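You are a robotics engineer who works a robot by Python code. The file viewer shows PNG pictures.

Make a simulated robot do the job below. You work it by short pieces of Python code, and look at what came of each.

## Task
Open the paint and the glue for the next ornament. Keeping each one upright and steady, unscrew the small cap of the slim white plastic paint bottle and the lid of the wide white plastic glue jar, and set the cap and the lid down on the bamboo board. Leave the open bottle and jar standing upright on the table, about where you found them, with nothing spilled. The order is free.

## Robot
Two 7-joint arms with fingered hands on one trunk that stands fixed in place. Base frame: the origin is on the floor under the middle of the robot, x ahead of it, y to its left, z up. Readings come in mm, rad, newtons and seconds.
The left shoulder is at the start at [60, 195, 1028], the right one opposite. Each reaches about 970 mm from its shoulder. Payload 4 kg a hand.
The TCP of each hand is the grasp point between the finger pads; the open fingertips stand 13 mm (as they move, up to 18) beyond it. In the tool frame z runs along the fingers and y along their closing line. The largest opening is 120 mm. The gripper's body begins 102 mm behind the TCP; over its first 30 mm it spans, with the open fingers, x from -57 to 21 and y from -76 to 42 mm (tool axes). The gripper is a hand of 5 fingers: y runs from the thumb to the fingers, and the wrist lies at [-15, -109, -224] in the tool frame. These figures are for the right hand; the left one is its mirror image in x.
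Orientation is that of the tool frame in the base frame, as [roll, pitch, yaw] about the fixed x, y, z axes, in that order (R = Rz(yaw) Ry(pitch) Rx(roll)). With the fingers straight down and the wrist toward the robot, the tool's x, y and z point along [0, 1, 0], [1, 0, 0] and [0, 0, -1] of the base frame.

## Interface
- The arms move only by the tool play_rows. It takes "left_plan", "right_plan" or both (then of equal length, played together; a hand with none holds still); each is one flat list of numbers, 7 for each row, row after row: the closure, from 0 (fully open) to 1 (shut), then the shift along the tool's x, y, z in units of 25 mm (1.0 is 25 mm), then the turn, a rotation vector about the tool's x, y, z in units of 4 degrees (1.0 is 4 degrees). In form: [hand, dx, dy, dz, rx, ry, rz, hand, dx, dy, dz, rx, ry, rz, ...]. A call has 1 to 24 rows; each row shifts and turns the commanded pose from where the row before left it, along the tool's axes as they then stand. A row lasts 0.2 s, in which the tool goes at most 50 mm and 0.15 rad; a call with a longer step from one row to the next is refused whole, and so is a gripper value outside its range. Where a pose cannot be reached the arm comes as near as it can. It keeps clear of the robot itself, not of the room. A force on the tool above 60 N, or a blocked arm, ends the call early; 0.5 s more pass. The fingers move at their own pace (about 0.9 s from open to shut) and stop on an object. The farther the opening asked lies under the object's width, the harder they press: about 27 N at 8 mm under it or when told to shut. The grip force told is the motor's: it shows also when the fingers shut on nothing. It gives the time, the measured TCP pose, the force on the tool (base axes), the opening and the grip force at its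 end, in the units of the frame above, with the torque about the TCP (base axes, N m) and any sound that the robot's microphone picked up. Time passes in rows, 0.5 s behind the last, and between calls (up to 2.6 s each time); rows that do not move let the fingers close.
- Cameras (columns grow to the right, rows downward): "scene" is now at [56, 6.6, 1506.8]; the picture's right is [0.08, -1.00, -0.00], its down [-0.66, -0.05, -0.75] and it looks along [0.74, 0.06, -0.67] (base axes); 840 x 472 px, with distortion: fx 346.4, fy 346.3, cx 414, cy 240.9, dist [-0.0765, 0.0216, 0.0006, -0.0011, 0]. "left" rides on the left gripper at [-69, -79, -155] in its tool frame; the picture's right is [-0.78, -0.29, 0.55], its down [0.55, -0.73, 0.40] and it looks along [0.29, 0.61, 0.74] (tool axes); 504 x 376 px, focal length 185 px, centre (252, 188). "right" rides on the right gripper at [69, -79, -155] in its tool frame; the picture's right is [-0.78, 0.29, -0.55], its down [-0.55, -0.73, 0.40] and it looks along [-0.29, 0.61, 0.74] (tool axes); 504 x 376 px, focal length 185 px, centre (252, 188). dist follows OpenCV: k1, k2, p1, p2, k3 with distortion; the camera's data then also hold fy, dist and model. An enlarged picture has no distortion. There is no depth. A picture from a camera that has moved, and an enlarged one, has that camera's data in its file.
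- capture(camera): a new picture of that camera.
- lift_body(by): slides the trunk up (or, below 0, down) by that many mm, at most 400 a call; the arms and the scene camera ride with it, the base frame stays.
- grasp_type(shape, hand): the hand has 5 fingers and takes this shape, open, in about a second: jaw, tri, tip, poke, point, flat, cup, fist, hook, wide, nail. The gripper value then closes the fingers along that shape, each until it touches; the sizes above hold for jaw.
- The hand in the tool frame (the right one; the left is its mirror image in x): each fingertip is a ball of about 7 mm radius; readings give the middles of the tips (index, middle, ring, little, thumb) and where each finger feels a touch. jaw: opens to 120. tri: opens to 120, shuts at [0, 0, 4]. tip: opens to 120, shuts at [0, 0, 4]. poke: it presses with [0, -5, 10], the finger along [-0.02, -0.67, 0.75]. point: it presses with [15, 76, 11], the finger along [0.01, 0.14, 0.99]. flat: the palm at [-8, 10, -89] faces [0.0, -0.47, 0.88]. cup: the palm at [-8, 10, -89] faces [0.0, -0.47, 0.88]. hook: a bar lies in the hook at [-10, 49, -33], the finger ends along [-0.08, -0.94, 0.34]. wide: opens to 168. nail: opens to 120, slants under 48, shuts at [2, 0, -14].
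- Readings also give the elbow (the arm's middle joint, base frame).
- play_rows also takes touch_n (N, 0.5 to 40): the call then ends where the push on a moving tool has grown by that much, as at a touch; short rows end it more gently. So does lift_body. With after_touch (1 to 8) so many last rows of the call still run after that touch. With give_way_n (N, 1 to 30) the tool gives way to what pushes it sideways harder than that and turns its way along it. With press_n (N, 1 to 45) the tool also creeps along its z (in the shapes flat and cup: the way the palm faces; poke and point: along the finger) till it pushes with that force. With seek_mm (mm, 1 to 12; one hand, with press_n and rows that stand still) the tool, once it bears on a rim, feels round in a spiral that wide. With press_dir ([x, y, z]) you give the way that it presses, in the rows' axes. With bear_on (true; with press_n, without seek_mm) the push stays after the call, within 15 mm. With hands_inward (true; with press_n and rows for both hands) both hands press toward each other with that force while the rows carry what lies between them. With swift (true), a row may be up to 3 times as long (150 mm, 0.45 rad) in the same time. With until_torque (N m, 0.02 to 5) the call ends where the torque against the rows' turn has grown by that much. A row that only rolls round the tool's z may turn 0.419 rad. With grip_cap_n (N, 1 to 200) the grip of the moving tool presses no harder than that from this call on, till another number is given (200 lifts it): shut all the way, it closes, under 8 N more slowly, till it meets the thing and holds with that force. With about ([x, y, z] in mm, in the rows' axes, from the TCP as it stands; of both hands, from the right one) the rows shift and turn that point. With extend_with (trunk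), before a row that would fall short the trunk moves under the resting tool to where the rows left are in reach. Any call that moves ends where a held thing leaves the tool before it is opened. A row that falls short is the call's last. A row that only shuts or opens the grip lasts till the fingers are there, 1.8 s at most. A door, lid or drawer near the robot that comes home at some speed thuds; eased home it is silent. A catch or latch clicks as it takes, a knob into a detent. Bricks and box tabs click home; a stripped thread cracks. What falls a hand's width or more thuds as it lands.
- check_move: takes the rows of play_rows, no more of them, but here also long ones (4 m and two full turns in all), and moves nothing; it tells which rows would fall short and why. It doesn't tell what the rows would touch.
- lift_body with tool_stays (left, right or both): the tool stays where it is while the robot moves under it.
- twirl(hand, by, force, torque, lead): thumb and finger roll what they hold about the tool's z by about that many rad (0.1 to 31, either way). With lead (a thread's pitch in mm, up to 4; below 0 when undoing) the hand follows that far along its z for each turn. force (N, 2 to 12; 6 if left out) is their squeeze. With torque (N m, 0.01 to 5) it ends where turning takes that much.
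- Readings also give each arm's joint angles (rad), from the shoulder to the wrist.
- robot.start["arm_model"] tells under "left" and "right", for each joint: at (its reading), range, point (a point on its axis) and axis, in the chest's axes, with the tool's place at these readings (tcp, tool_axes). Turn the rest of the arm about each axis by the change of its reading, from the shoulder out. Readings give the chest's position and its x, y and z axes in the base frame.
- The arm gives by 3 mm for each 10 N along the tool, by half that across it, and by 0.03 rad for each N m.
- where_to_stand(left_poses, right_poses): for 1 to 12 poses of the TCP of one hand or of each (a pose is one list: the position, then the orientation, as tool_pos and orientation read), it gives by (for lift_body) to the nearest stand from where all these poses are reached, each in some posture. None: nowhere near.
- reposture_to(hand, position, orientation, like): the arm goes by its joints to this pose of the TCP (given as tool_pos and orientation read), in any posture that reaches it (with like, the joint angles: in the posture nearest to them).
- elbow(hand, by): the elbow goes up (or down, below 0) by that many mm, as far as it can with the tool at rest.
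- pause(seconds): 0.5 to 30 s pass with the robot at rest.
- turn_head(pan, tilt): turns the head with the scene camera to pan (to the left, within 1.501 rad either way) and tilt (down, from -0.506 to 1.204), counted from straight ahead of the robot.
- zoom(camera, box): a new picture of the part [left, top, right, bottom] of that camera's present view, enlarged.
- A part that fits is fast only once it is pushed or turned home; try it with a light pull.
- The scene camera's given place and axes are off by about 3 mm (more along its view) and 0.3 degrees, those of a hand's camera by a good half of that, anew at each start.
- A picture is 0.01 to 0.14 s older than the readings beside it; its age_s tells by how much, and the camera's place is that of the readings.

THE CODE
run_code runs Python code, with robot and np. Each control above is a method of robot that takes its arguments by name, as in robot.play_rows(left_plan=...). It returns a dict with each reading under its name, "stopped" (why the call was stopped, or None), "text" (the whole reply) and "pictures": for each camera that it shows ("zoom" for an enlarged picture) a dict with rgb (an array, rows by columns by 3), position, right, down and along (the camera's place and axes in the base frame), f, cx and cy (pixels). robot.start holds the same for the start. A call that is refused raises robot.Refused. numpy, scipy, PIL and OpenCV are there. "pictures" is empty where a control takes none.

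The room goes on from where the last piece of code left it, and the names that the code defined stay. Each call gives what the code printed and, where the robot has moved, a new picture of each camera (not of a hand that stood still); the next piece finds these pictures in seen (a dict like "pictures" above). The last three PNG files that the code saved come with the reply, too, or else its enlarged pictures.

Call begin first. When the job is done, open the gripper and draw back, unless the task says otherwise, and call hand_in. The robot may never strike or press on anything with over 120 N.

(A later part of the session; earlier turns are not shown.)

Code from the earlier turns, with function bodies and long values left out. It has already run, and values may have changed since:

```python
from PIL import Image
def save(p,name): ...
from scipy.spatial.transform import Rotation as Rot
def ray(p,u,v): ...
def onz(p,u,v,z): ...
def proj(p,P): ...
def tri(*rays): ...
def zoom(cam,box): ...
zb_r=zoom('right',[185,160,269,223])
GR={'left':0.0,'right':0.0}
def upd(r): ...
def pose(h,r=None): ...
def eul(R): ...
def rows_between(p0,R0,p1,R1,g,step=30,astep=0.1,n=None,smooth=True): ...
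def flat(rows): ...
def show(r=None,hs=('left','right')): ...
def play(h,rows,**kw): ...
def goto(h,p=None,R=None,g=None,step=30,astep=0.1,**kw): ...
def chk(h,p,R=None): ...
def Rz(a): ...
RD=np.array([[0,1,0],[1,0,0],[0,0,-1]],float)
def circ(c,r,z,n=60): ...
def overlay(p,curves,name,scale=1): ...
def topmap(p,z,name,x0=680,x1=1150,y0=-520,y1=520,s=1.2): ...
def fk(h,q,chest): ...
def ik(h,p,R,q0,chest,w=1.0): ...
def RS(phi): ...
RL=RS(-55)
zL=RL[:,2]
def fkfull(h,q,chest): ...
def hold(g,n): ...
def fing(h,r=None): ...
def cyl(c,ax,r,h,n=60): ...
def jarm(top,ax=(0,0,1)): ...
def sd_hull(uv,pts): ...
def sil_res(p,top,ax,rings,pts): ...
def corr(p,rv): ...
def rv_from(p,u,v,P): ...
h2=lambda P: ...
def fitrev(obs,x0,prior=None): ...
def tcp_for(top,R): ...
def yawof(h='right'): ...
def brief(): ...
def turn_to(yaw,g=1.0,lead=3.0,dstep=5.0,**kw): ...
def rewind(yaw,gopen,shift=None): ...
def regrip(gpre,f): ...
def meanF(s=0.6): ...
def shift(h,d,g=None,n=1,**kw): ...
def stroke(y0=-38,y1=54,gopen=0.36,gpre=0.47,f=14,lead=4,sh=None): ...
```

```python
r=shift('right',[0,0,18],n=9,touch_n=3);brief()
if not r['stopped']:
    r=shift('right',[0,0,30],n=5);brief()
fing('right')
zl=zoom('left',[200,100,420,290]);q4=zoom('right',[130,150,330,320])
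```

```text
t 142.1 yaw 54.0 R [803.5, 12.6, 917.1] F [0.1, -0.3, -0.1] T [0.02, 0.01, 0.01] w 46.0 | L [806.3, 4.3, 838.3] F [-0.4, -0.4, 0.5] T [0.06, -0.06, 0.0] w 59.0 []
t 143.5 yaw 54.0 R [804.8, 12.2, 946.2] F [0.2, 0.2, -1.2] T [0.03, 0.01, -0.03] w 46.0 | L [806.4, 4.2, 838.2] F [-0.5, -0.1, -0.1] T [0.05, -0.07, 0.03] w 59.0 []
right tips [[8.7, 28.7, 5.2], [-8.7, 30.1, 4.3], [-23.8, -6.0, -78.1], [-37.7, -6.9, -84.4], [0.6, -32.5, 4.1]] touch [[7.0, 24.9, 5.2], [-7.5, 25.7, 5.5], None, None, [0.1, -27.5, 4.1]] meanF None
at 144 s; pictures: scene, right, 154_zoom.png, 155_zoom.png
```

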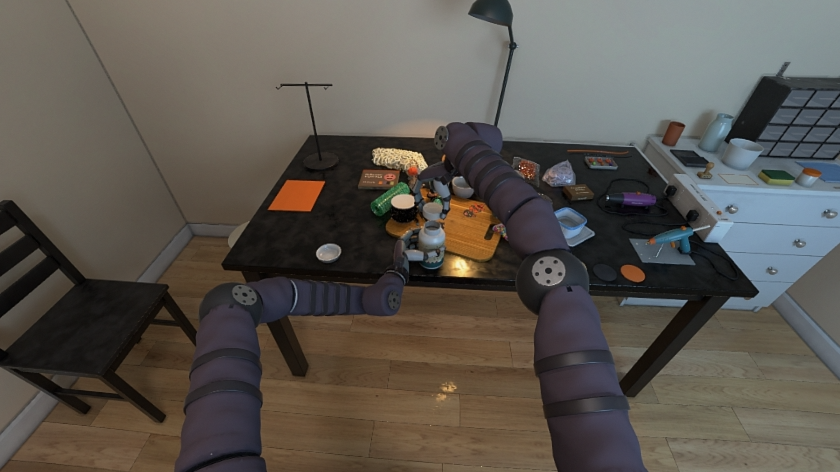

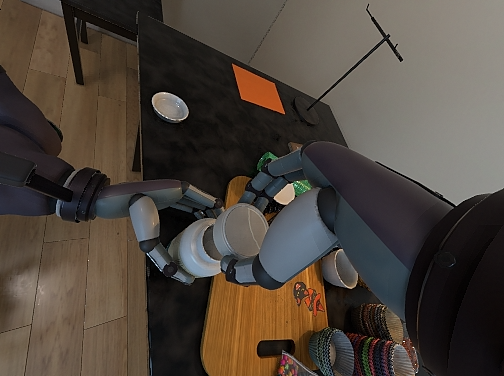

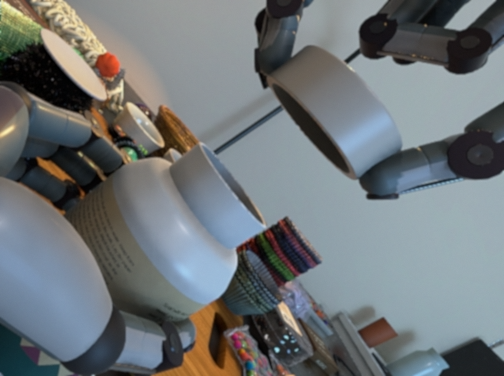

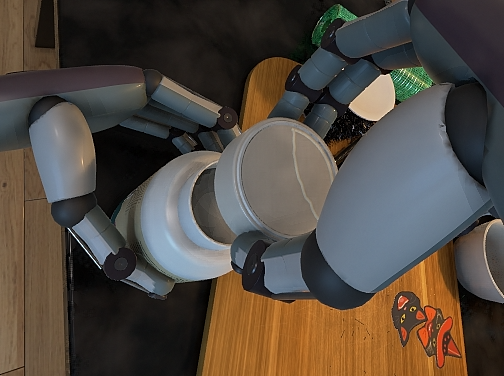

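```python
print(chk('right',[875,-76,786],Rz(1)@RD))
r=goto('right',[835,-70,946],Rz(1)@RD,step=14,astep=0.09);brief()
qb=zoom('right',[100,130,330,310])
topmap(qb,772,'map.png',x0=740,x1=1020,y0=-240,y1=120,s=2.5)
```

```text
every row is in reach
right fingertips at the last pose, as now bent (base frame): [[903.0, -66.0, 782.0], [904.0, -84.0, 782.0], [869.0, -100.0, 865.0], [868.0, -114.0, 871.0], [841.0, -77.0, 783.0]]
t 146.3 yaw 1.1 R [834.7, -70.7, 947.6] F [-0.3, 0.0, 0.9] T [0.01, 0.0, -0.02] w 45.7 | L [806.4, 4.2, 838.3] F [-0.3, -0.5, -0.1] T [0.11, -0.07, 0.0] w 59.0 []
at 146 s; pictures: scene, right, map.png
```

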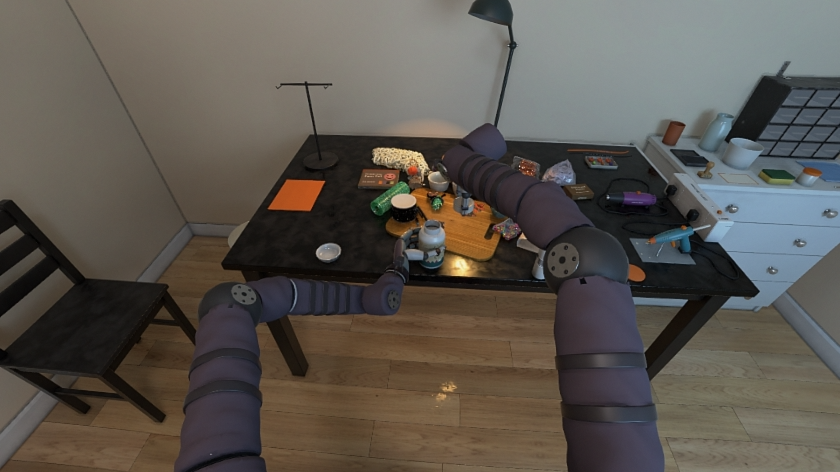

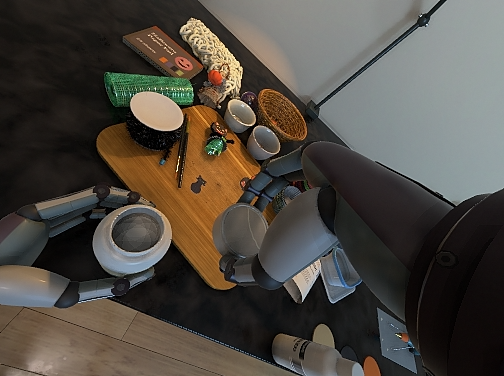

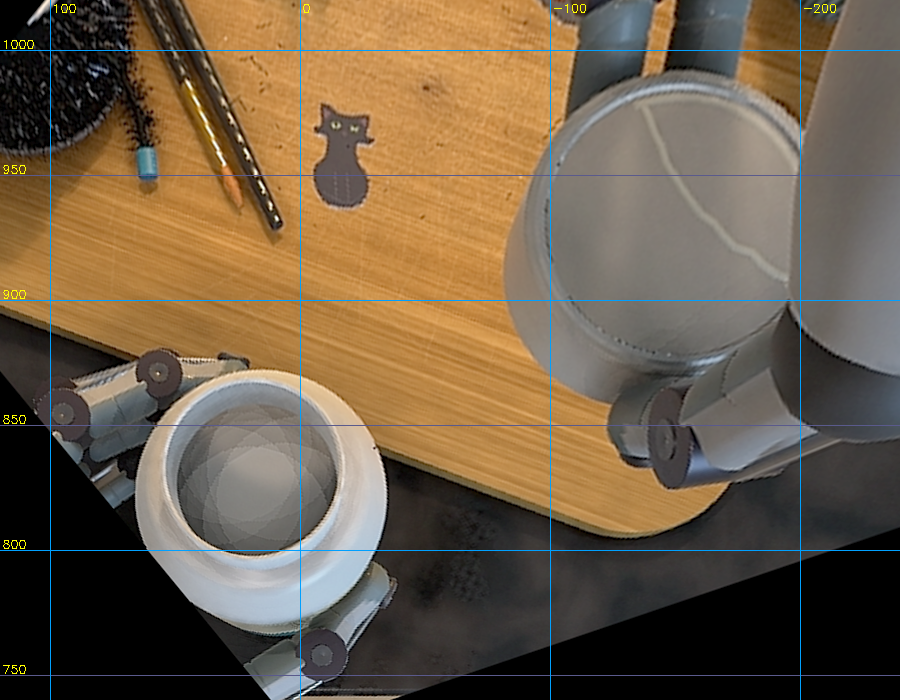

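```python
r=goto('right',[870,-84,900],Rz(1)@RD,step=14);
r=goto('right',[874,-84,830],Rz(1)@RD,step=14);brief()
r=goto('right',[874,-84,798],Rz(1)@RD,step=5,touch_n=3);brief();show(hs=['right'])
```

```text
t 149.7 yaw 0.6 R [871.4, -86.0, 829.0] F [-0.2, 0.2, -0.8] T [0.0, -0.03, -0.01] w 45.8 | L [806.4, 4.2, 838.3] F [0.2, -0.8, 0.4] T [0.1, -0.09, 0.01] w 59.0 []
t 152.3 yaw 1.2 R [875.9, -83.8, 800.5] F [-0.4, 1.0, 0.8] T [0.06, -0.02, -0.03] w 45.6 | L [806.5, 4.2, 838.1] F [0.0, 0.2, -1.1] T [0.03, -0.08, -0.03] w 59.0 []
t 152.3 stopped None
right pos [875.9, -83.8, 800.5] rpy [3.14, 0.007, 1.592] F [-0.4, 1.0, 0.8] T [0.06, -0.02, -0.03] w 45.6 gf 13.7
   q [-0.127, 1.333, 0.211, 0.672, -0.946, 0.686, 0.59] elbow [408.1, -161.6, 1075.6]
at 152 s; pictures: scene, right
```

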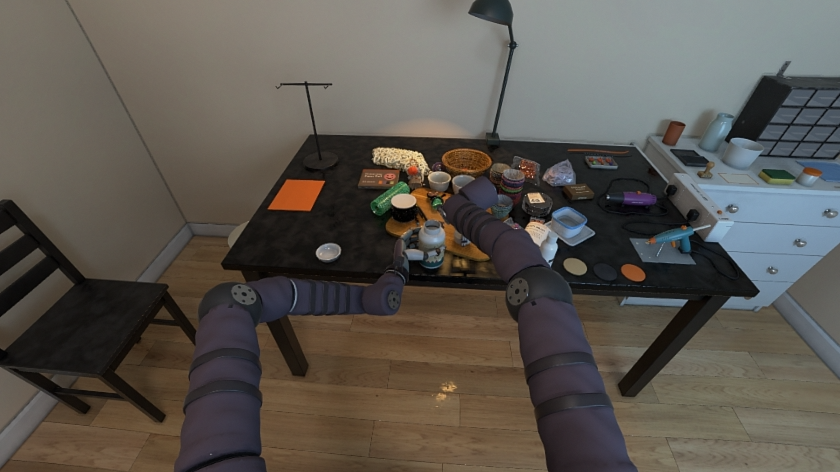

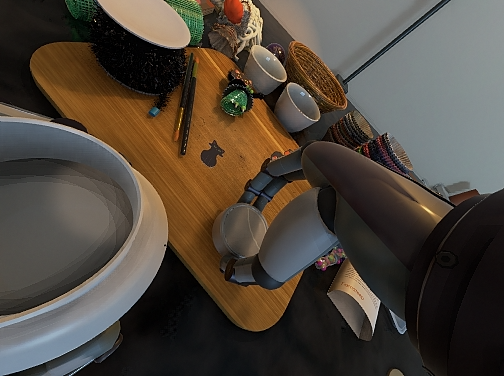

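```python
c=robot.capture(camera='left')['pictures']['left'];save(c,'a.png')
c=zoom('left',[220,100,480,376]);save(c,'b.png')
```

```text
at 152 s; pictures: a.png, b.png
```

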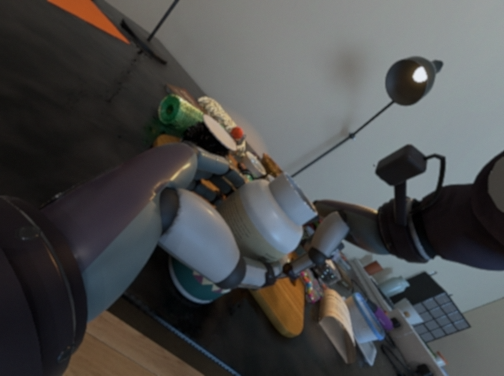

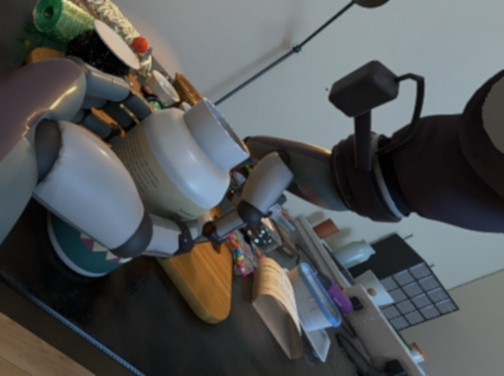

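```python
r=shift('right',[0,0,-22],n=22,touch_n=2.0);brief();print(meanF());fing('right')
q=zoom('right',[180,160,320,300])
```

```text
STOPPED stopped in row 17 (right hand): the force on the tool changed by as much as was asked; the commanded pose now lies on the row's line, as far along as the tool got
t 156.2 yaw 1.2 R [878.5, -83.2, 784.3] F [0.2, -0.4, 1.2] T [0.03, -0.02, -0.03] w 45.1 | L [806.4, 4.2, 838.0] F [0.5, 0.0, -0.1] T [0.06, -0.09, -0.01] w 59.0 []
(array([-0.17, -0.21,  1.04]), array([ 0.4 , -0.52,  0.03]))
right tips [[8.7, 28.7, 5.2], [-7.5, 30.2, 5.0], [-23.8, -6.0, -78.1], [-37.7, -6.9, -84.4], [0.6, -33.8, 3.8]] touch [[8.3, 25.6, 5.9], [-5.7, 25.8, 5.3], None, None, [1.3, -28.5, 4.4]] meanF [-0.17, -0.21, 1.04]
at 157 s; pictures: scene, right, 169_zoom.png
```

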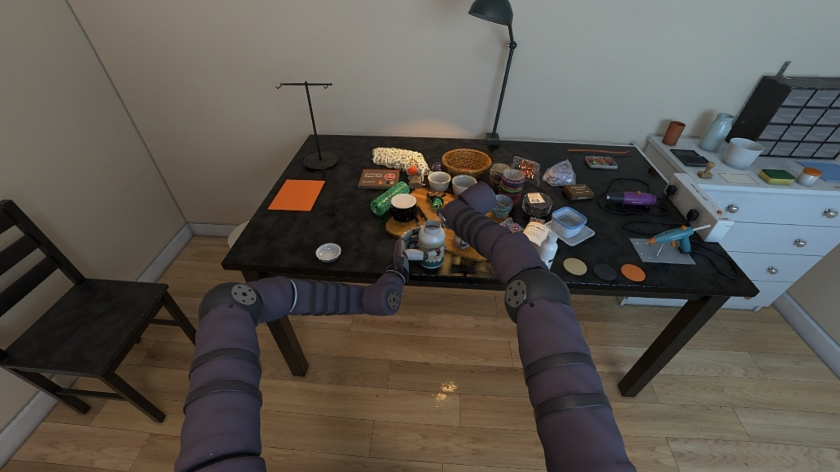

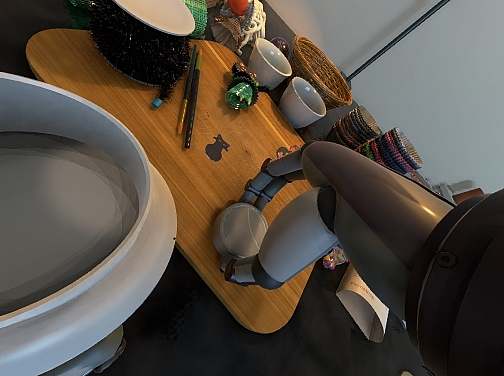

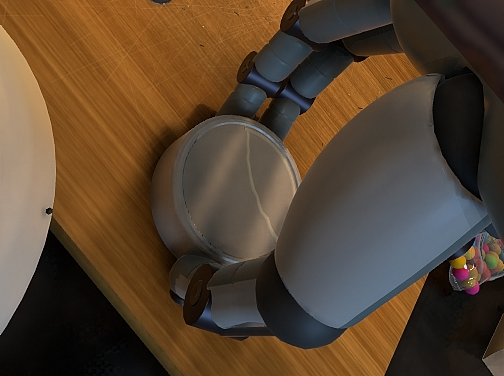

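```python
r=play('right',hold(1.0,2),grip_cap_n=4)
r=play('right',hold(0.5,1)+hold(0.38,2));brief()
r=shift('right',[-3,0,40],n=5);brief()
r=goto('right',[820,-130,990],Rz(0)@RD,step=20);brief()
q5=zoom('right',[100,150,300,300])
r=goto('right',[690,-300,1060],Rz(0)@RD,step=25);brief()
q6=zoom('right',[170,200,280,300])
```

```text
t 159.6 yaw 1.2 R [877.0, -82.0, 784.0] F [-0.3, 0.2, 1.3] T [0.01, -0.01, -0.01] w 74.4 | L [806.5, 4.3, 838.1] F [0.3, -0.9, 0.8] T [0.12, -0.14, 0.0] w 59.0 []
t 161.2 yaw 1.2 R [871.8, -83.1, 825.2] F [0.0, 0.6, -0.7] T [0.01, -0.01, -0.01] w 74.3 | L [806.5, 4.3, 838.1] F [0.5, 0.2, 0.7] T [0.05, -0.11, -0.02] w 59.0 []
t 164.1 yaw 0.2 R [820.0, -130.0, 988.7] F [0.2, -0.3, -1.1] T [0.02, 0.02, -0.02] w 74.3 | L [806.5, 4.2, 838.0] F [0.0, 0.0, 0.7] T [0.08, -0.16, -0.04] w 59.0 []
t 166.5 yaw -0.3 R [690.3, -301.1, 1060.6] F [-0.2, 0.0, -1.0] T [-0.03, -0.01, 0.0] w 74.3 | L [806.4, 4.0, 838.0] F [-0.2, 0.1, 0.5] T [0.06, -0.12, 0.01] w 59.0 []
at 166 s; pictures: scene, right, 175_zoom.png, 177_zoom.png
```

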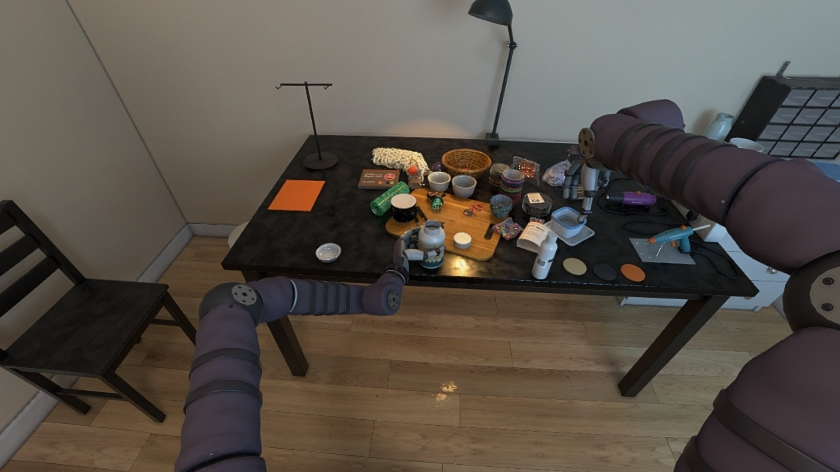

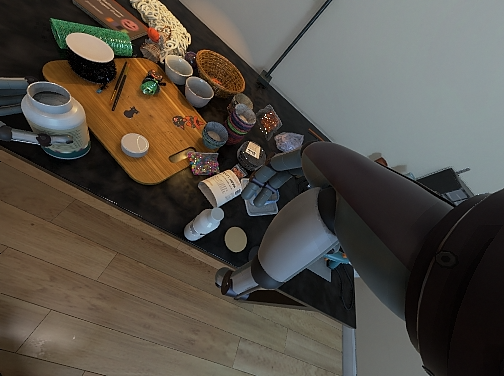

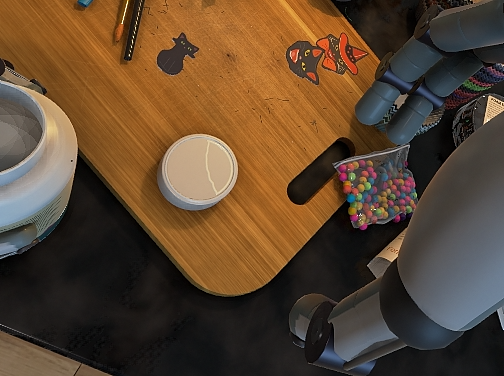

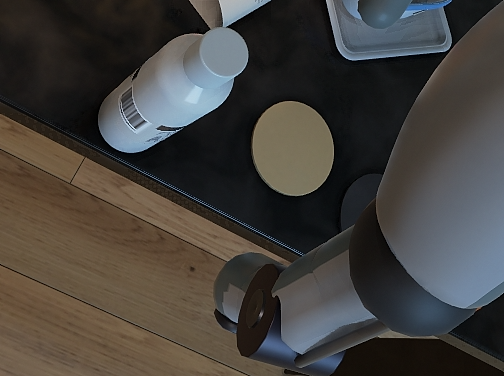

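```python
r=goto('right',[650,-280,1110],Rz(0)@RD,step=25)
b0=zoom('left',[170,110,370,330]);r0=zoom('right',[20,50,130,170])
r=shift('left',[0,0,12],n=6)
r=upd(robot.pause(seconds=0.8));show(hs=['left']);fing('left')
b1=zoom('left',[170,110,370,330]);r1=zoom('right',[20,50,130,170])
save(b0,'a.png');save(b1,'b.png');Image.fromarray(np.hstack([r0['rgb'],r1['rgb']]).astype(np.uint8)).save('c.png')
```

```text
t 169.9 stopped None
left pos [807.2, 3.0, 849.7] rpy [2.252, 1.513, 1.296] F [0.0, 0.5, -4.6] T [-0.01, -0.05, 0.02] w 59.0 gf 27.0
   q [0.435, 1.279, 0.489, 1.429, 2.505, 0.827, -2.086] elbow [383.1, 343.9, 1037.0]
left tips [[-6.2, 38.7, 5.4], [11.7, 39.2, 4.8], [28.4, 40.7, -0.3], [41.4, 38.8, -14.6], [0.5, -37.5, 4.0]] touch [[-5.6, 35.3, 4.0], [11.5, 34.6, 3.9], [28.3, 34.8, -0.1], [41.8, 35.5, -13.1], [0.4, -33.7, -0.3]] meanF [0.07, 0.32, -4.65]
at 170 s; pictures: scene, right, left, a.png, b.png, c.png
```

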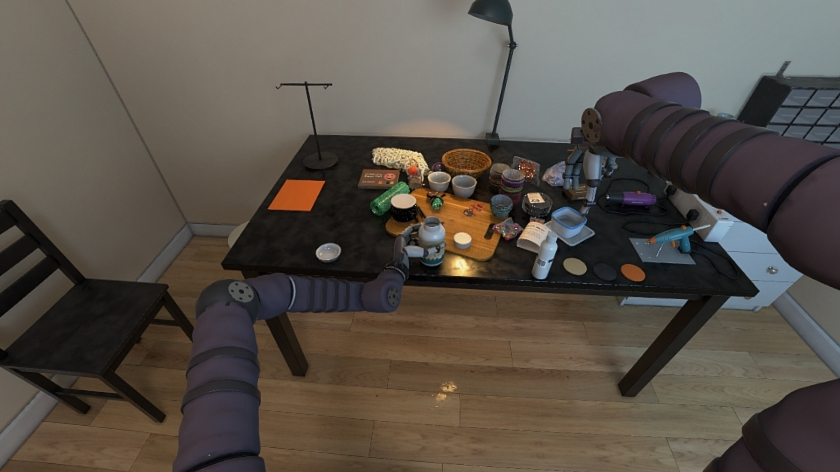

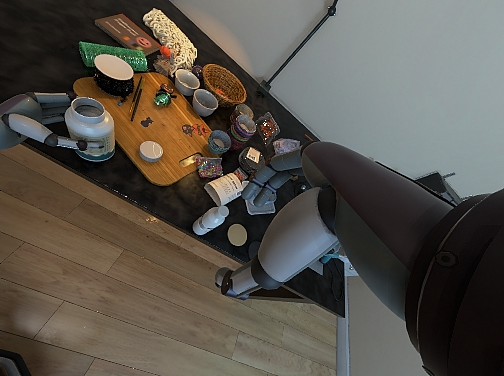

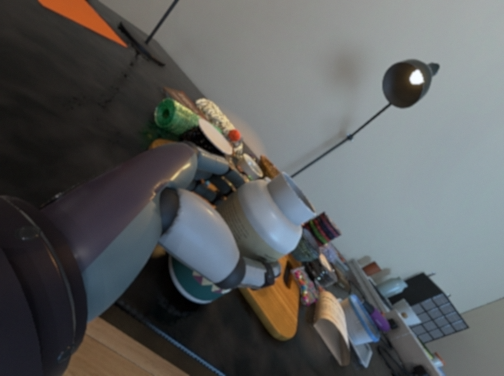

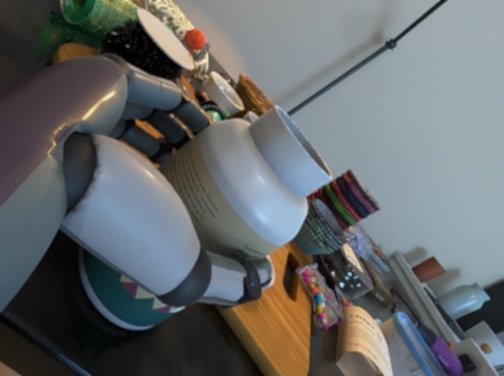

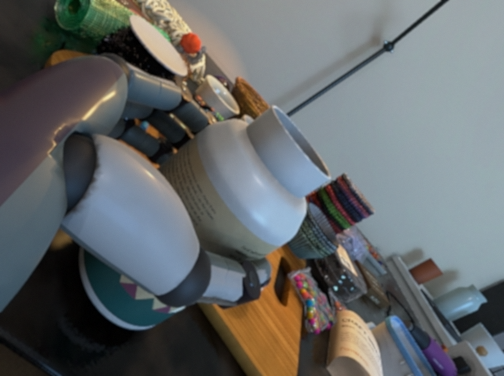

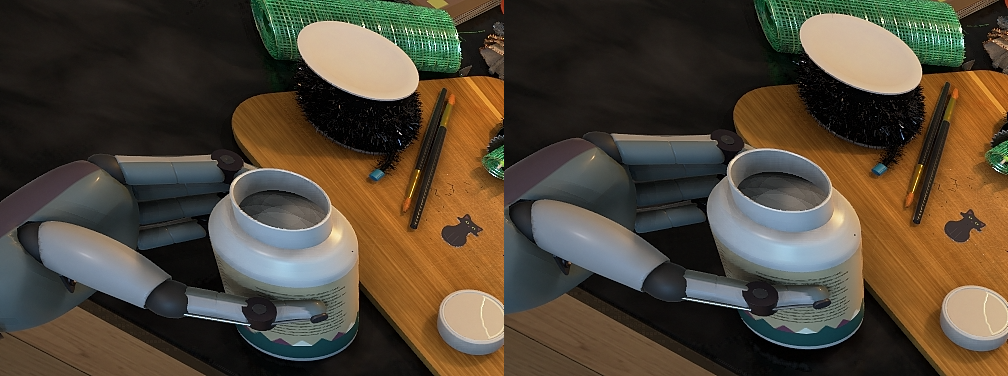

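```python
def eased(h,wps,R1=None,vmax=12,g=None):
    p0,R0=pose(h);g=GR[h] if g is None else g
    P=np.array([p0]+[np.array(w,float) for w in wps]);seg=np.linalg.norm(np.diff(P,axis=0),axis=1);S=np.r_[0,np.cumsum(seg)]
    n=int(max(3,np.ceil(S[-1]*1.5/vmax)));u=np.linspace(0,1,n+1);s=3*u**2-2*u**3
    pts=np.stack([np.interp(s*S[-1],S,P[:,k]) for k in range(3)],1)
    rv=np.zeros(3) if R1 is None else Rot.from_matrix(R0.T@R1).as_rotvec()
    rows=[];Rp=R0
    for k in range(1,n+1):
        Rk=R0@Rot.from_rotvec(rv*s[k]).as_matrix()
        rows.append([g]+list(Rp.T@(pts[k]-pts[k-1])/25)+list(np.degrees(Rot.from_matrix(Rp.T@Rk).as_rotvec())/4));Rp=Rk
    return rows
p,R=pose('left');RLc2=R.copy()
r=play('left',eased('left',[p+[0,0,30]],vmax=6))
r=upd(robot.lift_body(by=-110,tool_stays='left'));show()
rows=eased('left',[[862,205,880]],RLc2,vmax=14);print(len(rows))
r=play('left',rows);show(hs=['left'])
rows=eased('left',[[890.5,323.7,880]],RLc2,vmax=10);print(len(rows),robot.check_move(left_plan=flat(rows))['text'])
r=play('left',rows);show(hs=['left']);fing('left')
b2=zoom('left',[110,110,370,376]);a2=zoom('scene',[270,140,380,250])
```

```text
t 174.2 stopped None
left pos [808.0, 2.6, 882.5] rpy [2.256, 1.513, 1.298] F [0.5, 0.5, -4.1] T [-0.02, -0.01, 0.03] w 59.1 gf 27.2
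   q [0.414, 1.002, 0.571, 1.587, 2.707, 0.712, -2.157] elbow [357.8, 346.4, 1024.6]
right pos [650.1, -278.6, 1002.0] rpy [3.138, 0.006, 1.571] F [0.3, 0.1, -0.4] T [-0.04, 0.01, 0.02] w 74.3 gf 0.0
   q [0.077, 0.218, 0.271, 1.573, -0.625, 0.817, 0.354] elbow [168.4, -307.8, 1225.5]
23
t 179.6 stopped None
left pos [861.0, 205.6, 877.3] rpy [2.243, 1.514, 1.287] F [0.7, -0.1, -4.4] T [-0.07, 0.01, 0.02] w 59.1 gf 26.8
   q [0.705, 1.051, 0.794, 1.171, 1.726, 0.34, -1.328] elbow [319.9, 423.0, 986.0]
19 every row is in reach
left fingertips at the last pose, as now bent (base frame): [[924.0, 342.0, 890.0], [925.0, 343.0, 873.0], [923.0, 348.0, 856.0], [914.0, 360.0, 843.0], [862.0, 299.0, 881.0]]
t 183.7 stopped None
left pos [889.8, 322.8, 882.6] rpy [2.256, 1.513, 1.3] F [-0.1, -0.9, -4.5] T [-0.03, -0.02, -0.01] w 59.1 gf 26.7
   q [0.583, 1.042, 0.506, 0.794, 1.246, 0.517, -0.585] elbow [338.3, 397.1, 993.7]
left tips [[-6.2, 38.7, 5.4], [12.0, 39.7, 5.2], [28.4, 40.7, -0.3], [41.4, 38.8, -14.6], [-1.7, -37.4, 4.2]] touch [[-5.6, 36.2, 3.4], [12.4, 34.7, 4.1], [28.3, 35.4, 0.2], [41.2, 34.7, -12.6], [0.4, -32.9, 1.2]] meanF None
at 184 s; pictures: scene, right, left, 192_zoom.png, 193_zoom.png
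```

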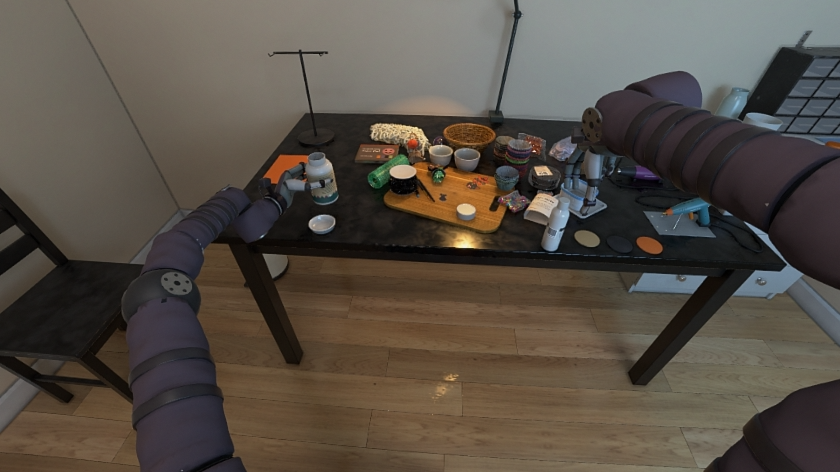

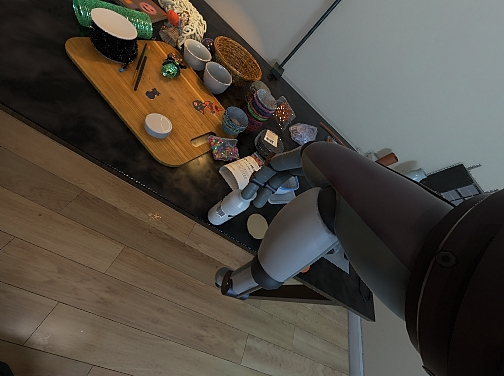

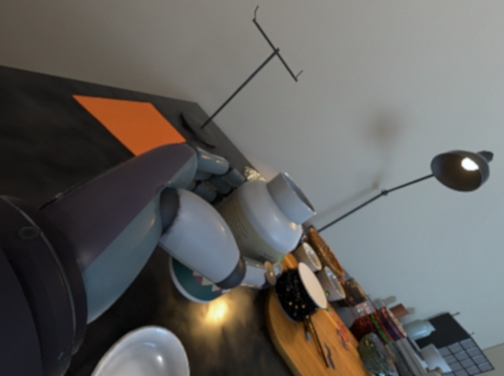

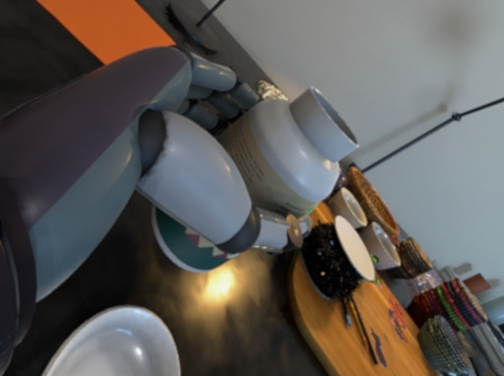

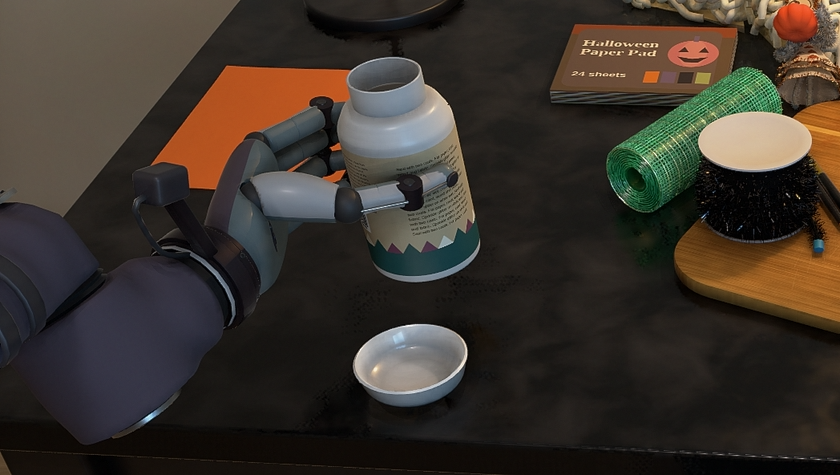

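```python
p,R=pose('left')
r=play('left',eased('left',[[890.5,323.7,848]],None,vmax=7));show(hs=['left'])
r=shift('left',[0,0,-18],n=18,touch_n=4.0)
r=upd(robot.pause(seconds=0.8));show(hs=['left']);fing('left')
```

```text
t 185.6 stopped None
left pos [889.4, 324.4, 847.5] rpy [2.237, 1.515, 1.282] F [0.3, 0.2, -3.6] T [-0.05, -0.02, -0.01] w 59.1 gf 26.8
   q [0.602, 1.108, 0.525, 0.766, 1.255, 0.536, -0.642] elbow [340.4, 400.0, 967.7]
STOPPED stopped in row 12 (left hand): the force on the tool changed by as much as was asked; the commanded pose now lies on the row's line, as far along as the tool got
t 189.3 stopped None
left pos [890.6, 325.0, 838.8] rpy [2.263, 1.512, 1.305] F [-0.5, -1.0, -2.0] T [0.02, 0.0, 0.01] w 58.8 gf 26.9
   q [0.604, 1.126, 0.525, 0.75, 1.251, 0.543, -0.646] elbow [344.7, 398.3, 957.0]
left tips [[-7.5, 39.2, 5.0], [10.3, 38.4, 5.0], [28.4, 40.7, -0.3], [41.9, 39.5, -14.0], [-1.7, -37.4, 4.2]] touch [[-6.5, 36.2, 4.1], [10.9, 34.7, 4.0], [27.5, 35.1, -1.5], [41.9, 34.7, -13.1], [-0.7, -32.3, 1.1]] meanF [0.1, -0.51, -1.97]
at 189 s; pictures: scene, left
```

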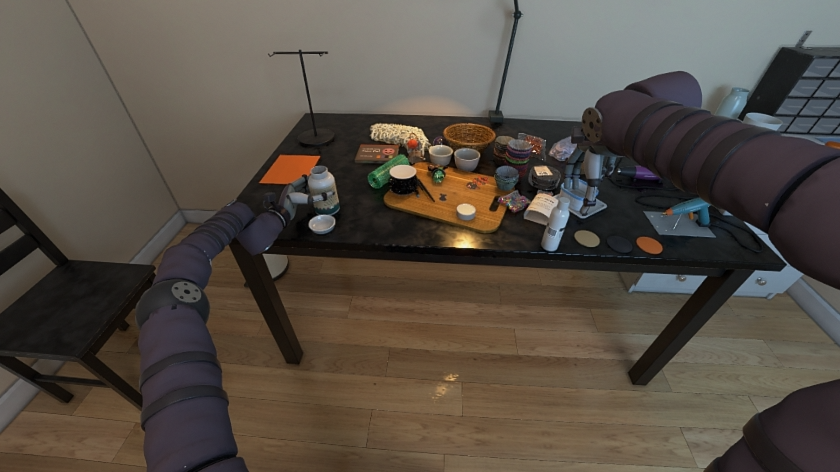

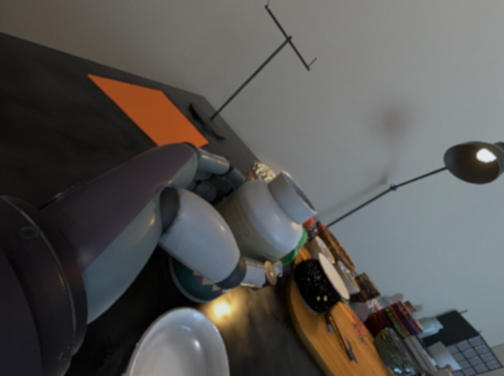

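```python
r=shift('left',[0,0,-1.2]);r=upd(robot.pause(seconds=0.6));fing('left')
r=play('left',hold(1.0,2),grip_cap_n=12)
r=play('left',hold(1.0,3),grip_cap_n=5)
r=play('left',hold(0.36,2)+hold(0.2,1)+hold(0.0,2));show(hs=['left']);fing('left')
p,R=pose('left')
r=goto('left',p-zL*85+[0,0,6],None,step=9,touch_n=4);show(hs=['left'])
a2=zoom('scene',[285,160,365,240]);save(a2,'a.png')
```

```text
left tips [[-7.5, 39.2, 5.0], [10.3, 38.4, 5.0], [28.0, 39.4, 0.2], [41.9, 39.5, -14.0], [-1.7, -37.4, 4.2]] touch [[-7.7, 35.7, 3.4], [11.1, 34.9, 4.3], [28.5, 35.4, 0.0], [40.9, 34.7, -13.3], [-0.5, -32.5, 1.4]] meanF [0.24, -1.11, -0.24]
t 195.5 stopped None
left pos [890.8, 324.8, 838.7] rpy [2.258, 1.513, 1.304] F [-0.2, -1.2, 0.0] T [-0.02, -0.02, -0.02] w 118.4 gf 0.0
   q [0.602, 1.127, 0.524, 0.749, 1.251, 0.543, -0.646] elbow [344.7, 398.3, 957.0]
left tips [[-6.7, 66.8, 6.0], [11.5, 67.1, 4.5], [27.4, 67.2, 0.2], [43.6, 68.0, -18.2], [-0.6, -67.1, 2.7]] touch None meanF [0.01, 0.12, 0.11]
t 199.4 stopped None
left pos [841.1, 393.8, 844.4] rpy [2.258, 1.513, 1.304] F [0.6, 0.0, -0.8] T [0.01, -0.02, 0.0] w 118.4 gf 0.1
   q [0.745, 1.033, 0.522, 0.857, 1.248, 0.642, -0.637] elbow [308.7, 437.4, 980.3]
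at 199 s; pictures: scene, left, a.png
```

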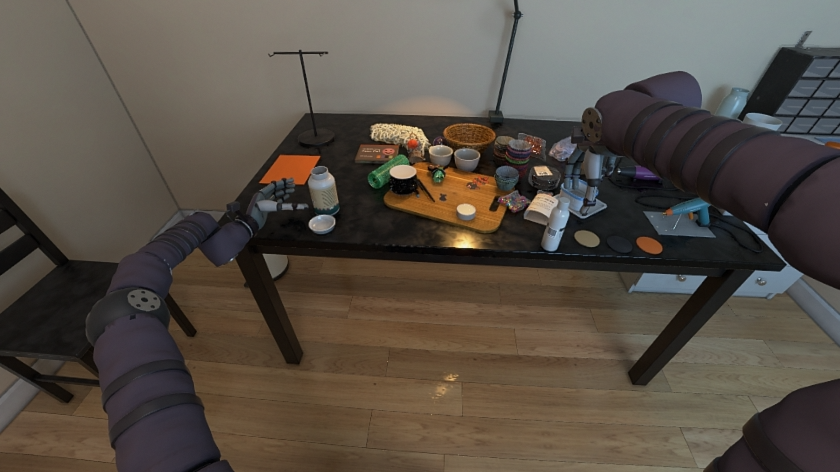

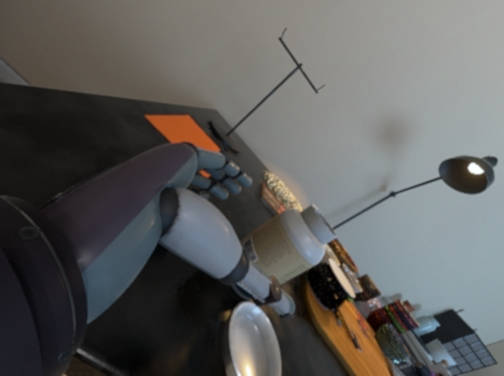

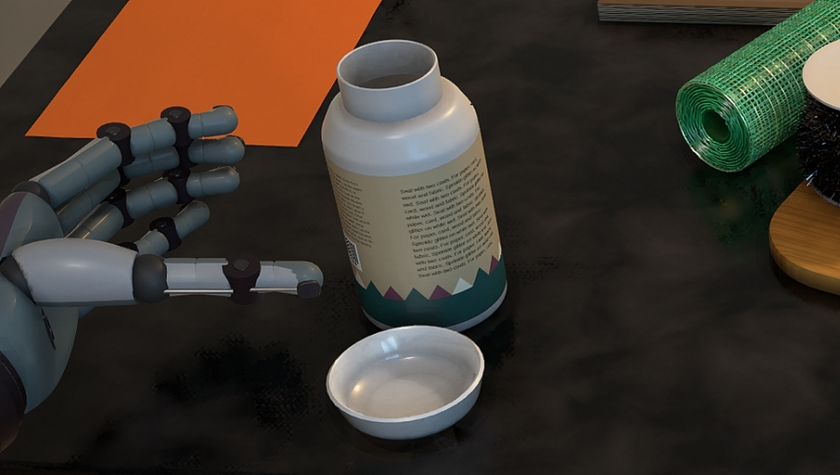

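```python
r=goto('left',[790,440,905],RL,step=20)
r=goto('left',[670,370,930],RL,step=25)
r=upd(robot.lift_body(by=110));show()
Bt,e=tri(ray(zb_r,308,199),ray(q6,223.5,52));print(Bt,e)
q7=zoom('right',[180,190,264,253])
def botm(top,ax=(0,0,1)): return [cyl(top,ax,13,0),cyl(top,ax,13,-22),cyl(top,ax,22.5,-42),cyl(top,ax,22.5,-142)]
overlay(q7,botm(Bt),'a.png',2);overlay(q6,botm(Bt),'b.png',2)
print(chk('left',[660,-60,930],RL))
```

```text
t 204.6 stopped None
left pos [667.7, 370.5, 1038.0] rpy [-1.238, 1.564, -2.194] F [-0.5, -0.2, -0.5] T [0.01, 0.0, 0.02] w 118.4 gf 0.1
   q [1.148, 0.51, 0.667, 1.651, 1.613, 0.742, -0.92] elbow [159.3, 457.9, 1232.9]
right pos [649.8, -278.6, 1109.8] rpy [3.14, 0.008, 1.573] F [0.2, 0.2, 0.6] T [0.02, 0.0, 0.03] w 74.3 gf 0.2
   q [0.075, 0.223, 0.271, 1.562, -0.623, 0.824, 0.353] elbow [176.0, -308.5, 1332.0]
[ 761.92 -303.89  917.75] [0.4, 0.4]
every row is in reach
left fingertips at the last pose, as now bent (base frame): [[716.0, -26.0, 937.0], [716.0, -26.0, 920.0], [714.0, -21.0, 903.0], [704.0, -6.0, 888.0], [604.0, -99.0, 931.0]]
at 205 s; pictures: scene, right, left, a.png, b.png
```

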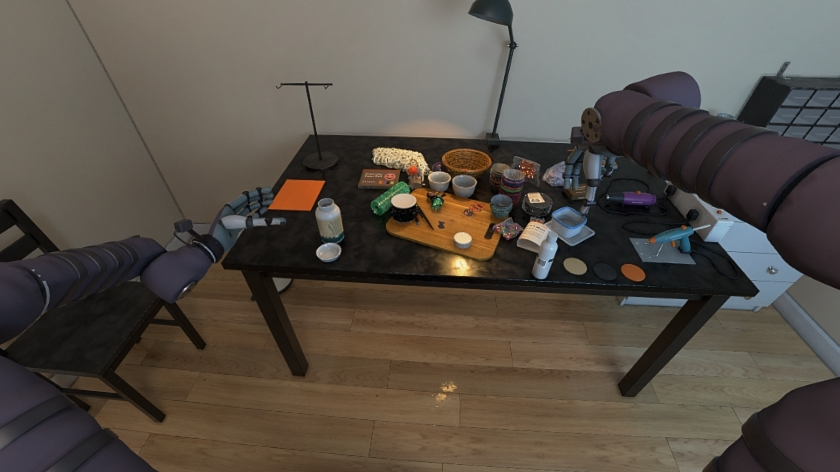

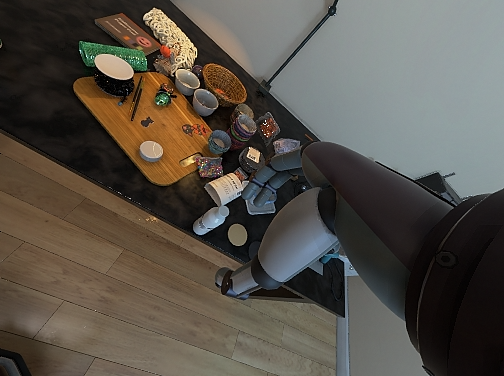

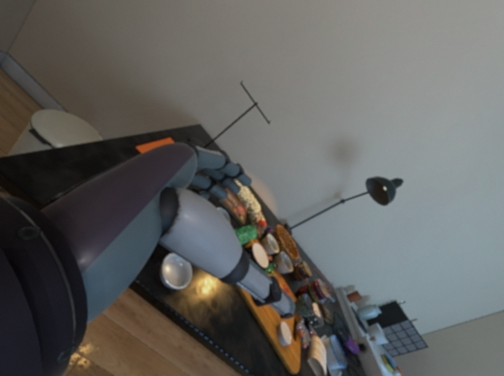

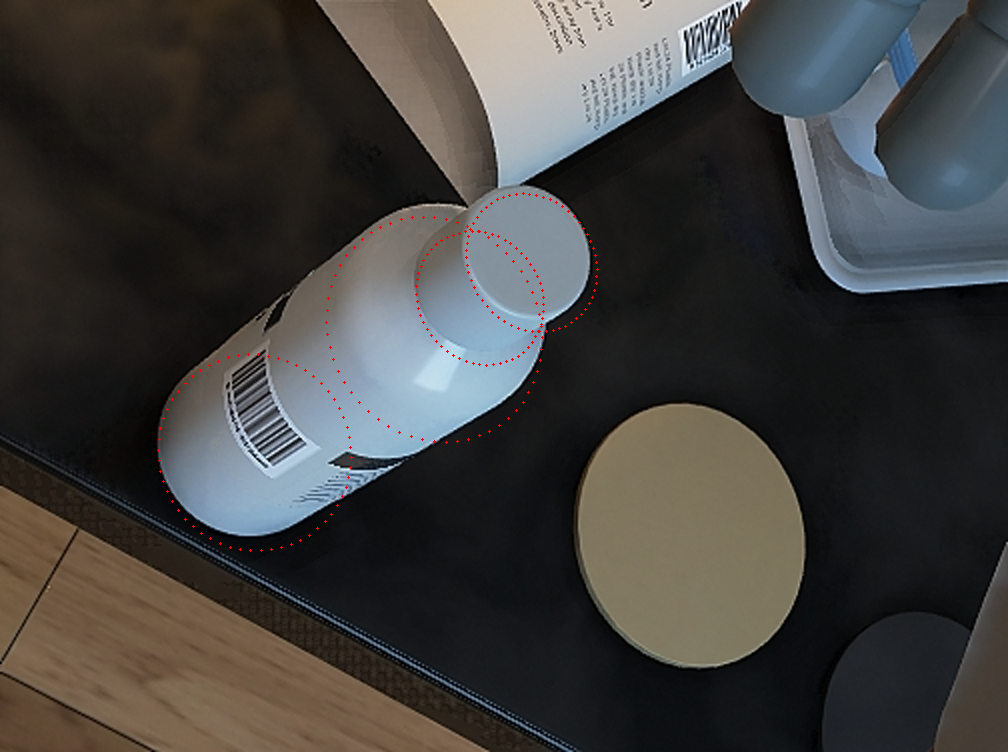

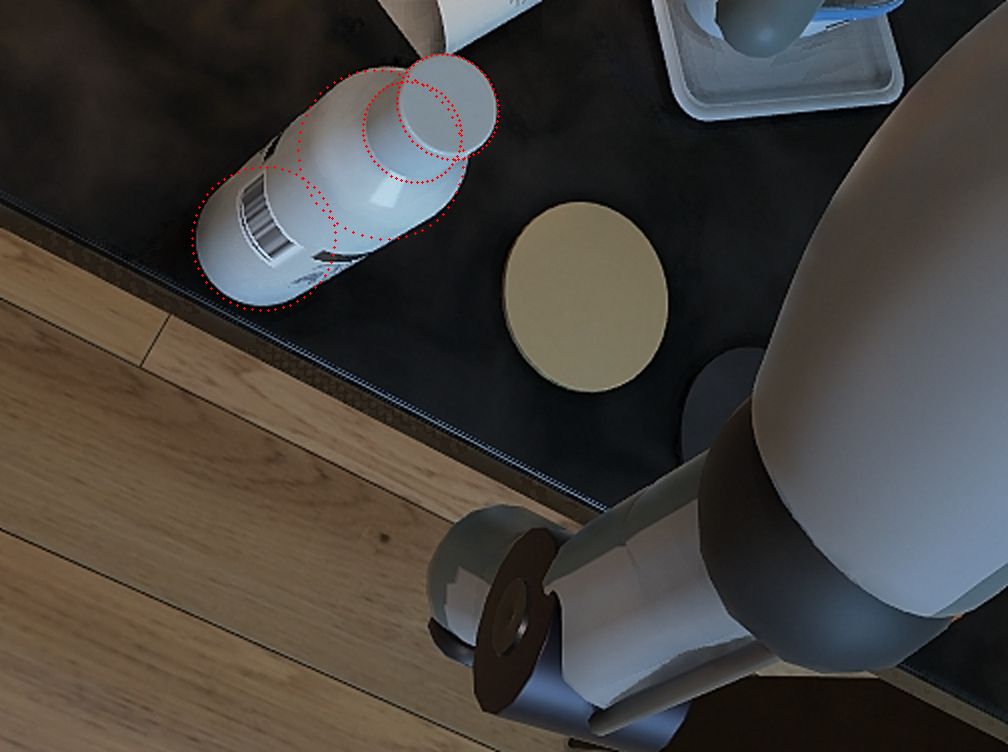

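```python
r=goto('left',[660,-60,930],RL,step=25);show(hs=['left'])
print(chk('left',[765,-304,836],RL))
lb1=zoom('left',[230,220,370,330])
overlay(lb1,botm(Bt),'a.png',2)
```

```text
t 209.5 stopped None
left pos [657.4, -59.3, 931.8] rpy [-2.999, 1.564, 2.318] F [-1.6, -0.1, 1.1] T [0.02, -0.03, -0.02] w 118.4 gf 0.1
   q [0.415, 1.04, 0.539, 2.061, 2.794, 1.183, -2.304] elbow [360.3, 350.9, 1120.5]
every row is in reach
left fingertips at the last pose, as now bent (base frame): [[824.0, -270.0, 842.0], [824.0, -270.0, 825.0], [822.0, -266.0, 808.0], [812.0, -251.0, 793.0], [712.0, -345.0, 836.0]]
at 210 s; pictures: scene, left, a.png
```

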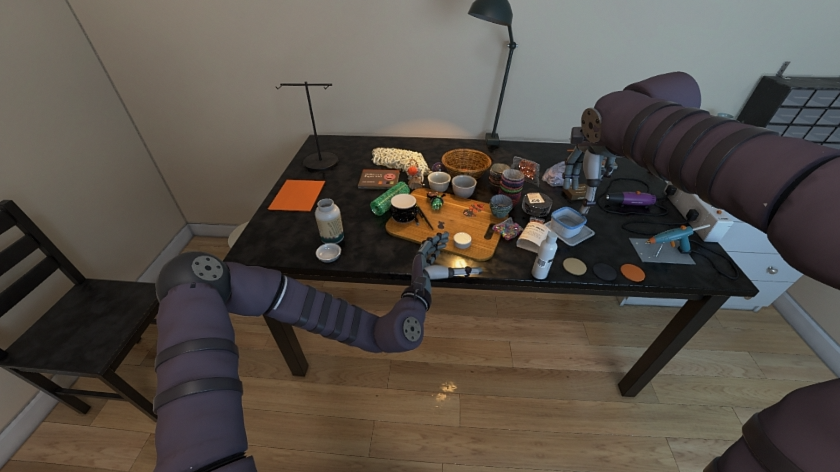

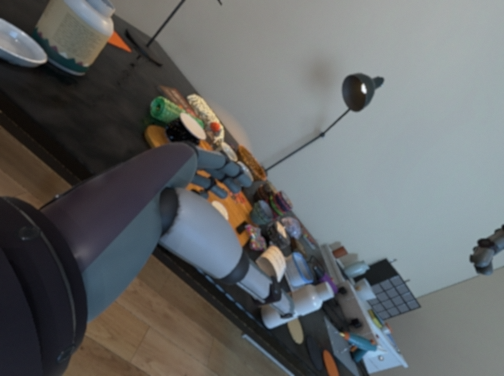

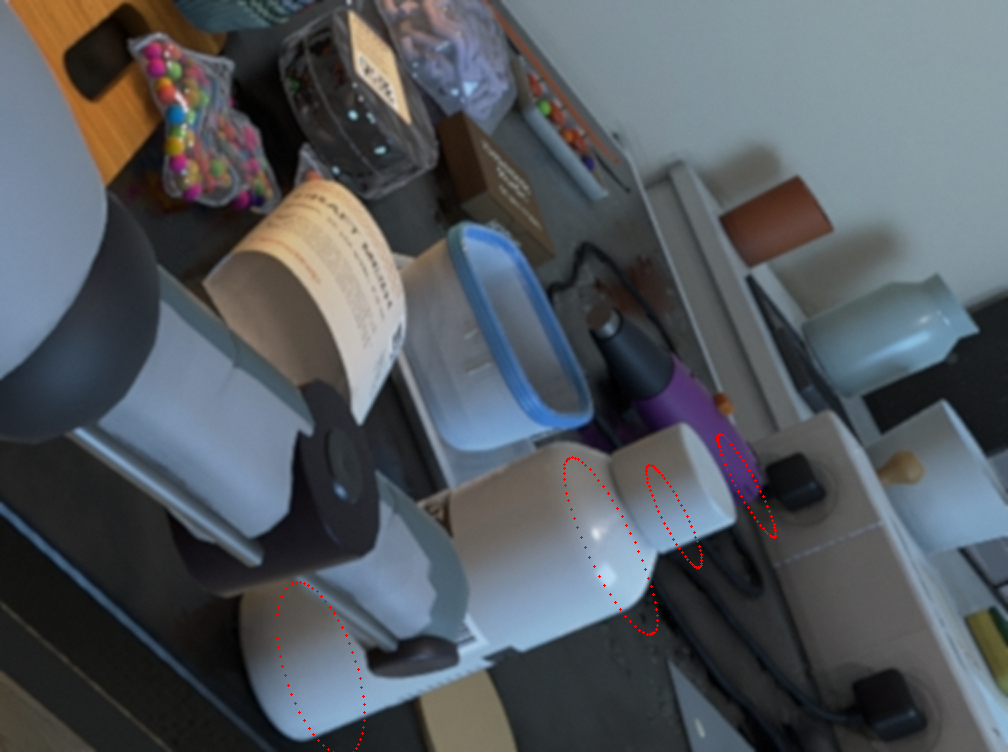

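```python
Bt,e=tri(ray(zb_r,308,199),ray(q6,223.5,52),ray(q7,263,125),ray(lb1,354,236.5));print(Bt,e)
pre=np.array([Bt[0],Bt[1],838])-zL*85
r=goto('left',pre+[-10,15,35],RL,g=0.25,step=20)
r=goto('left',pre,RL,step=10,touch_n=5);show(hs=['left'])
lb2=zoom('left',[230,190,380,320])
overlay(lb2,botm(Bt),'a.png',2)
```

```text
[ 768.32 -305.53  908.39] [1.5, 1.5, 0.9, 1.7]
t 214.1 stopped None
left pos [720.0, -237.7, 837.9] rpy [0.422, 1.567, -0.535] F [0.1, 0.4, 0.4] T [0.03, -0.04, -0.06] w 90.3 gf 0.1
   q [0.115, 1.6, 0.623, 1.429, 2.827, 1.141, -2.464] elbow [411.5, 199.6, 975.2]
at 214 s; pictures: scene, left, a.png
```

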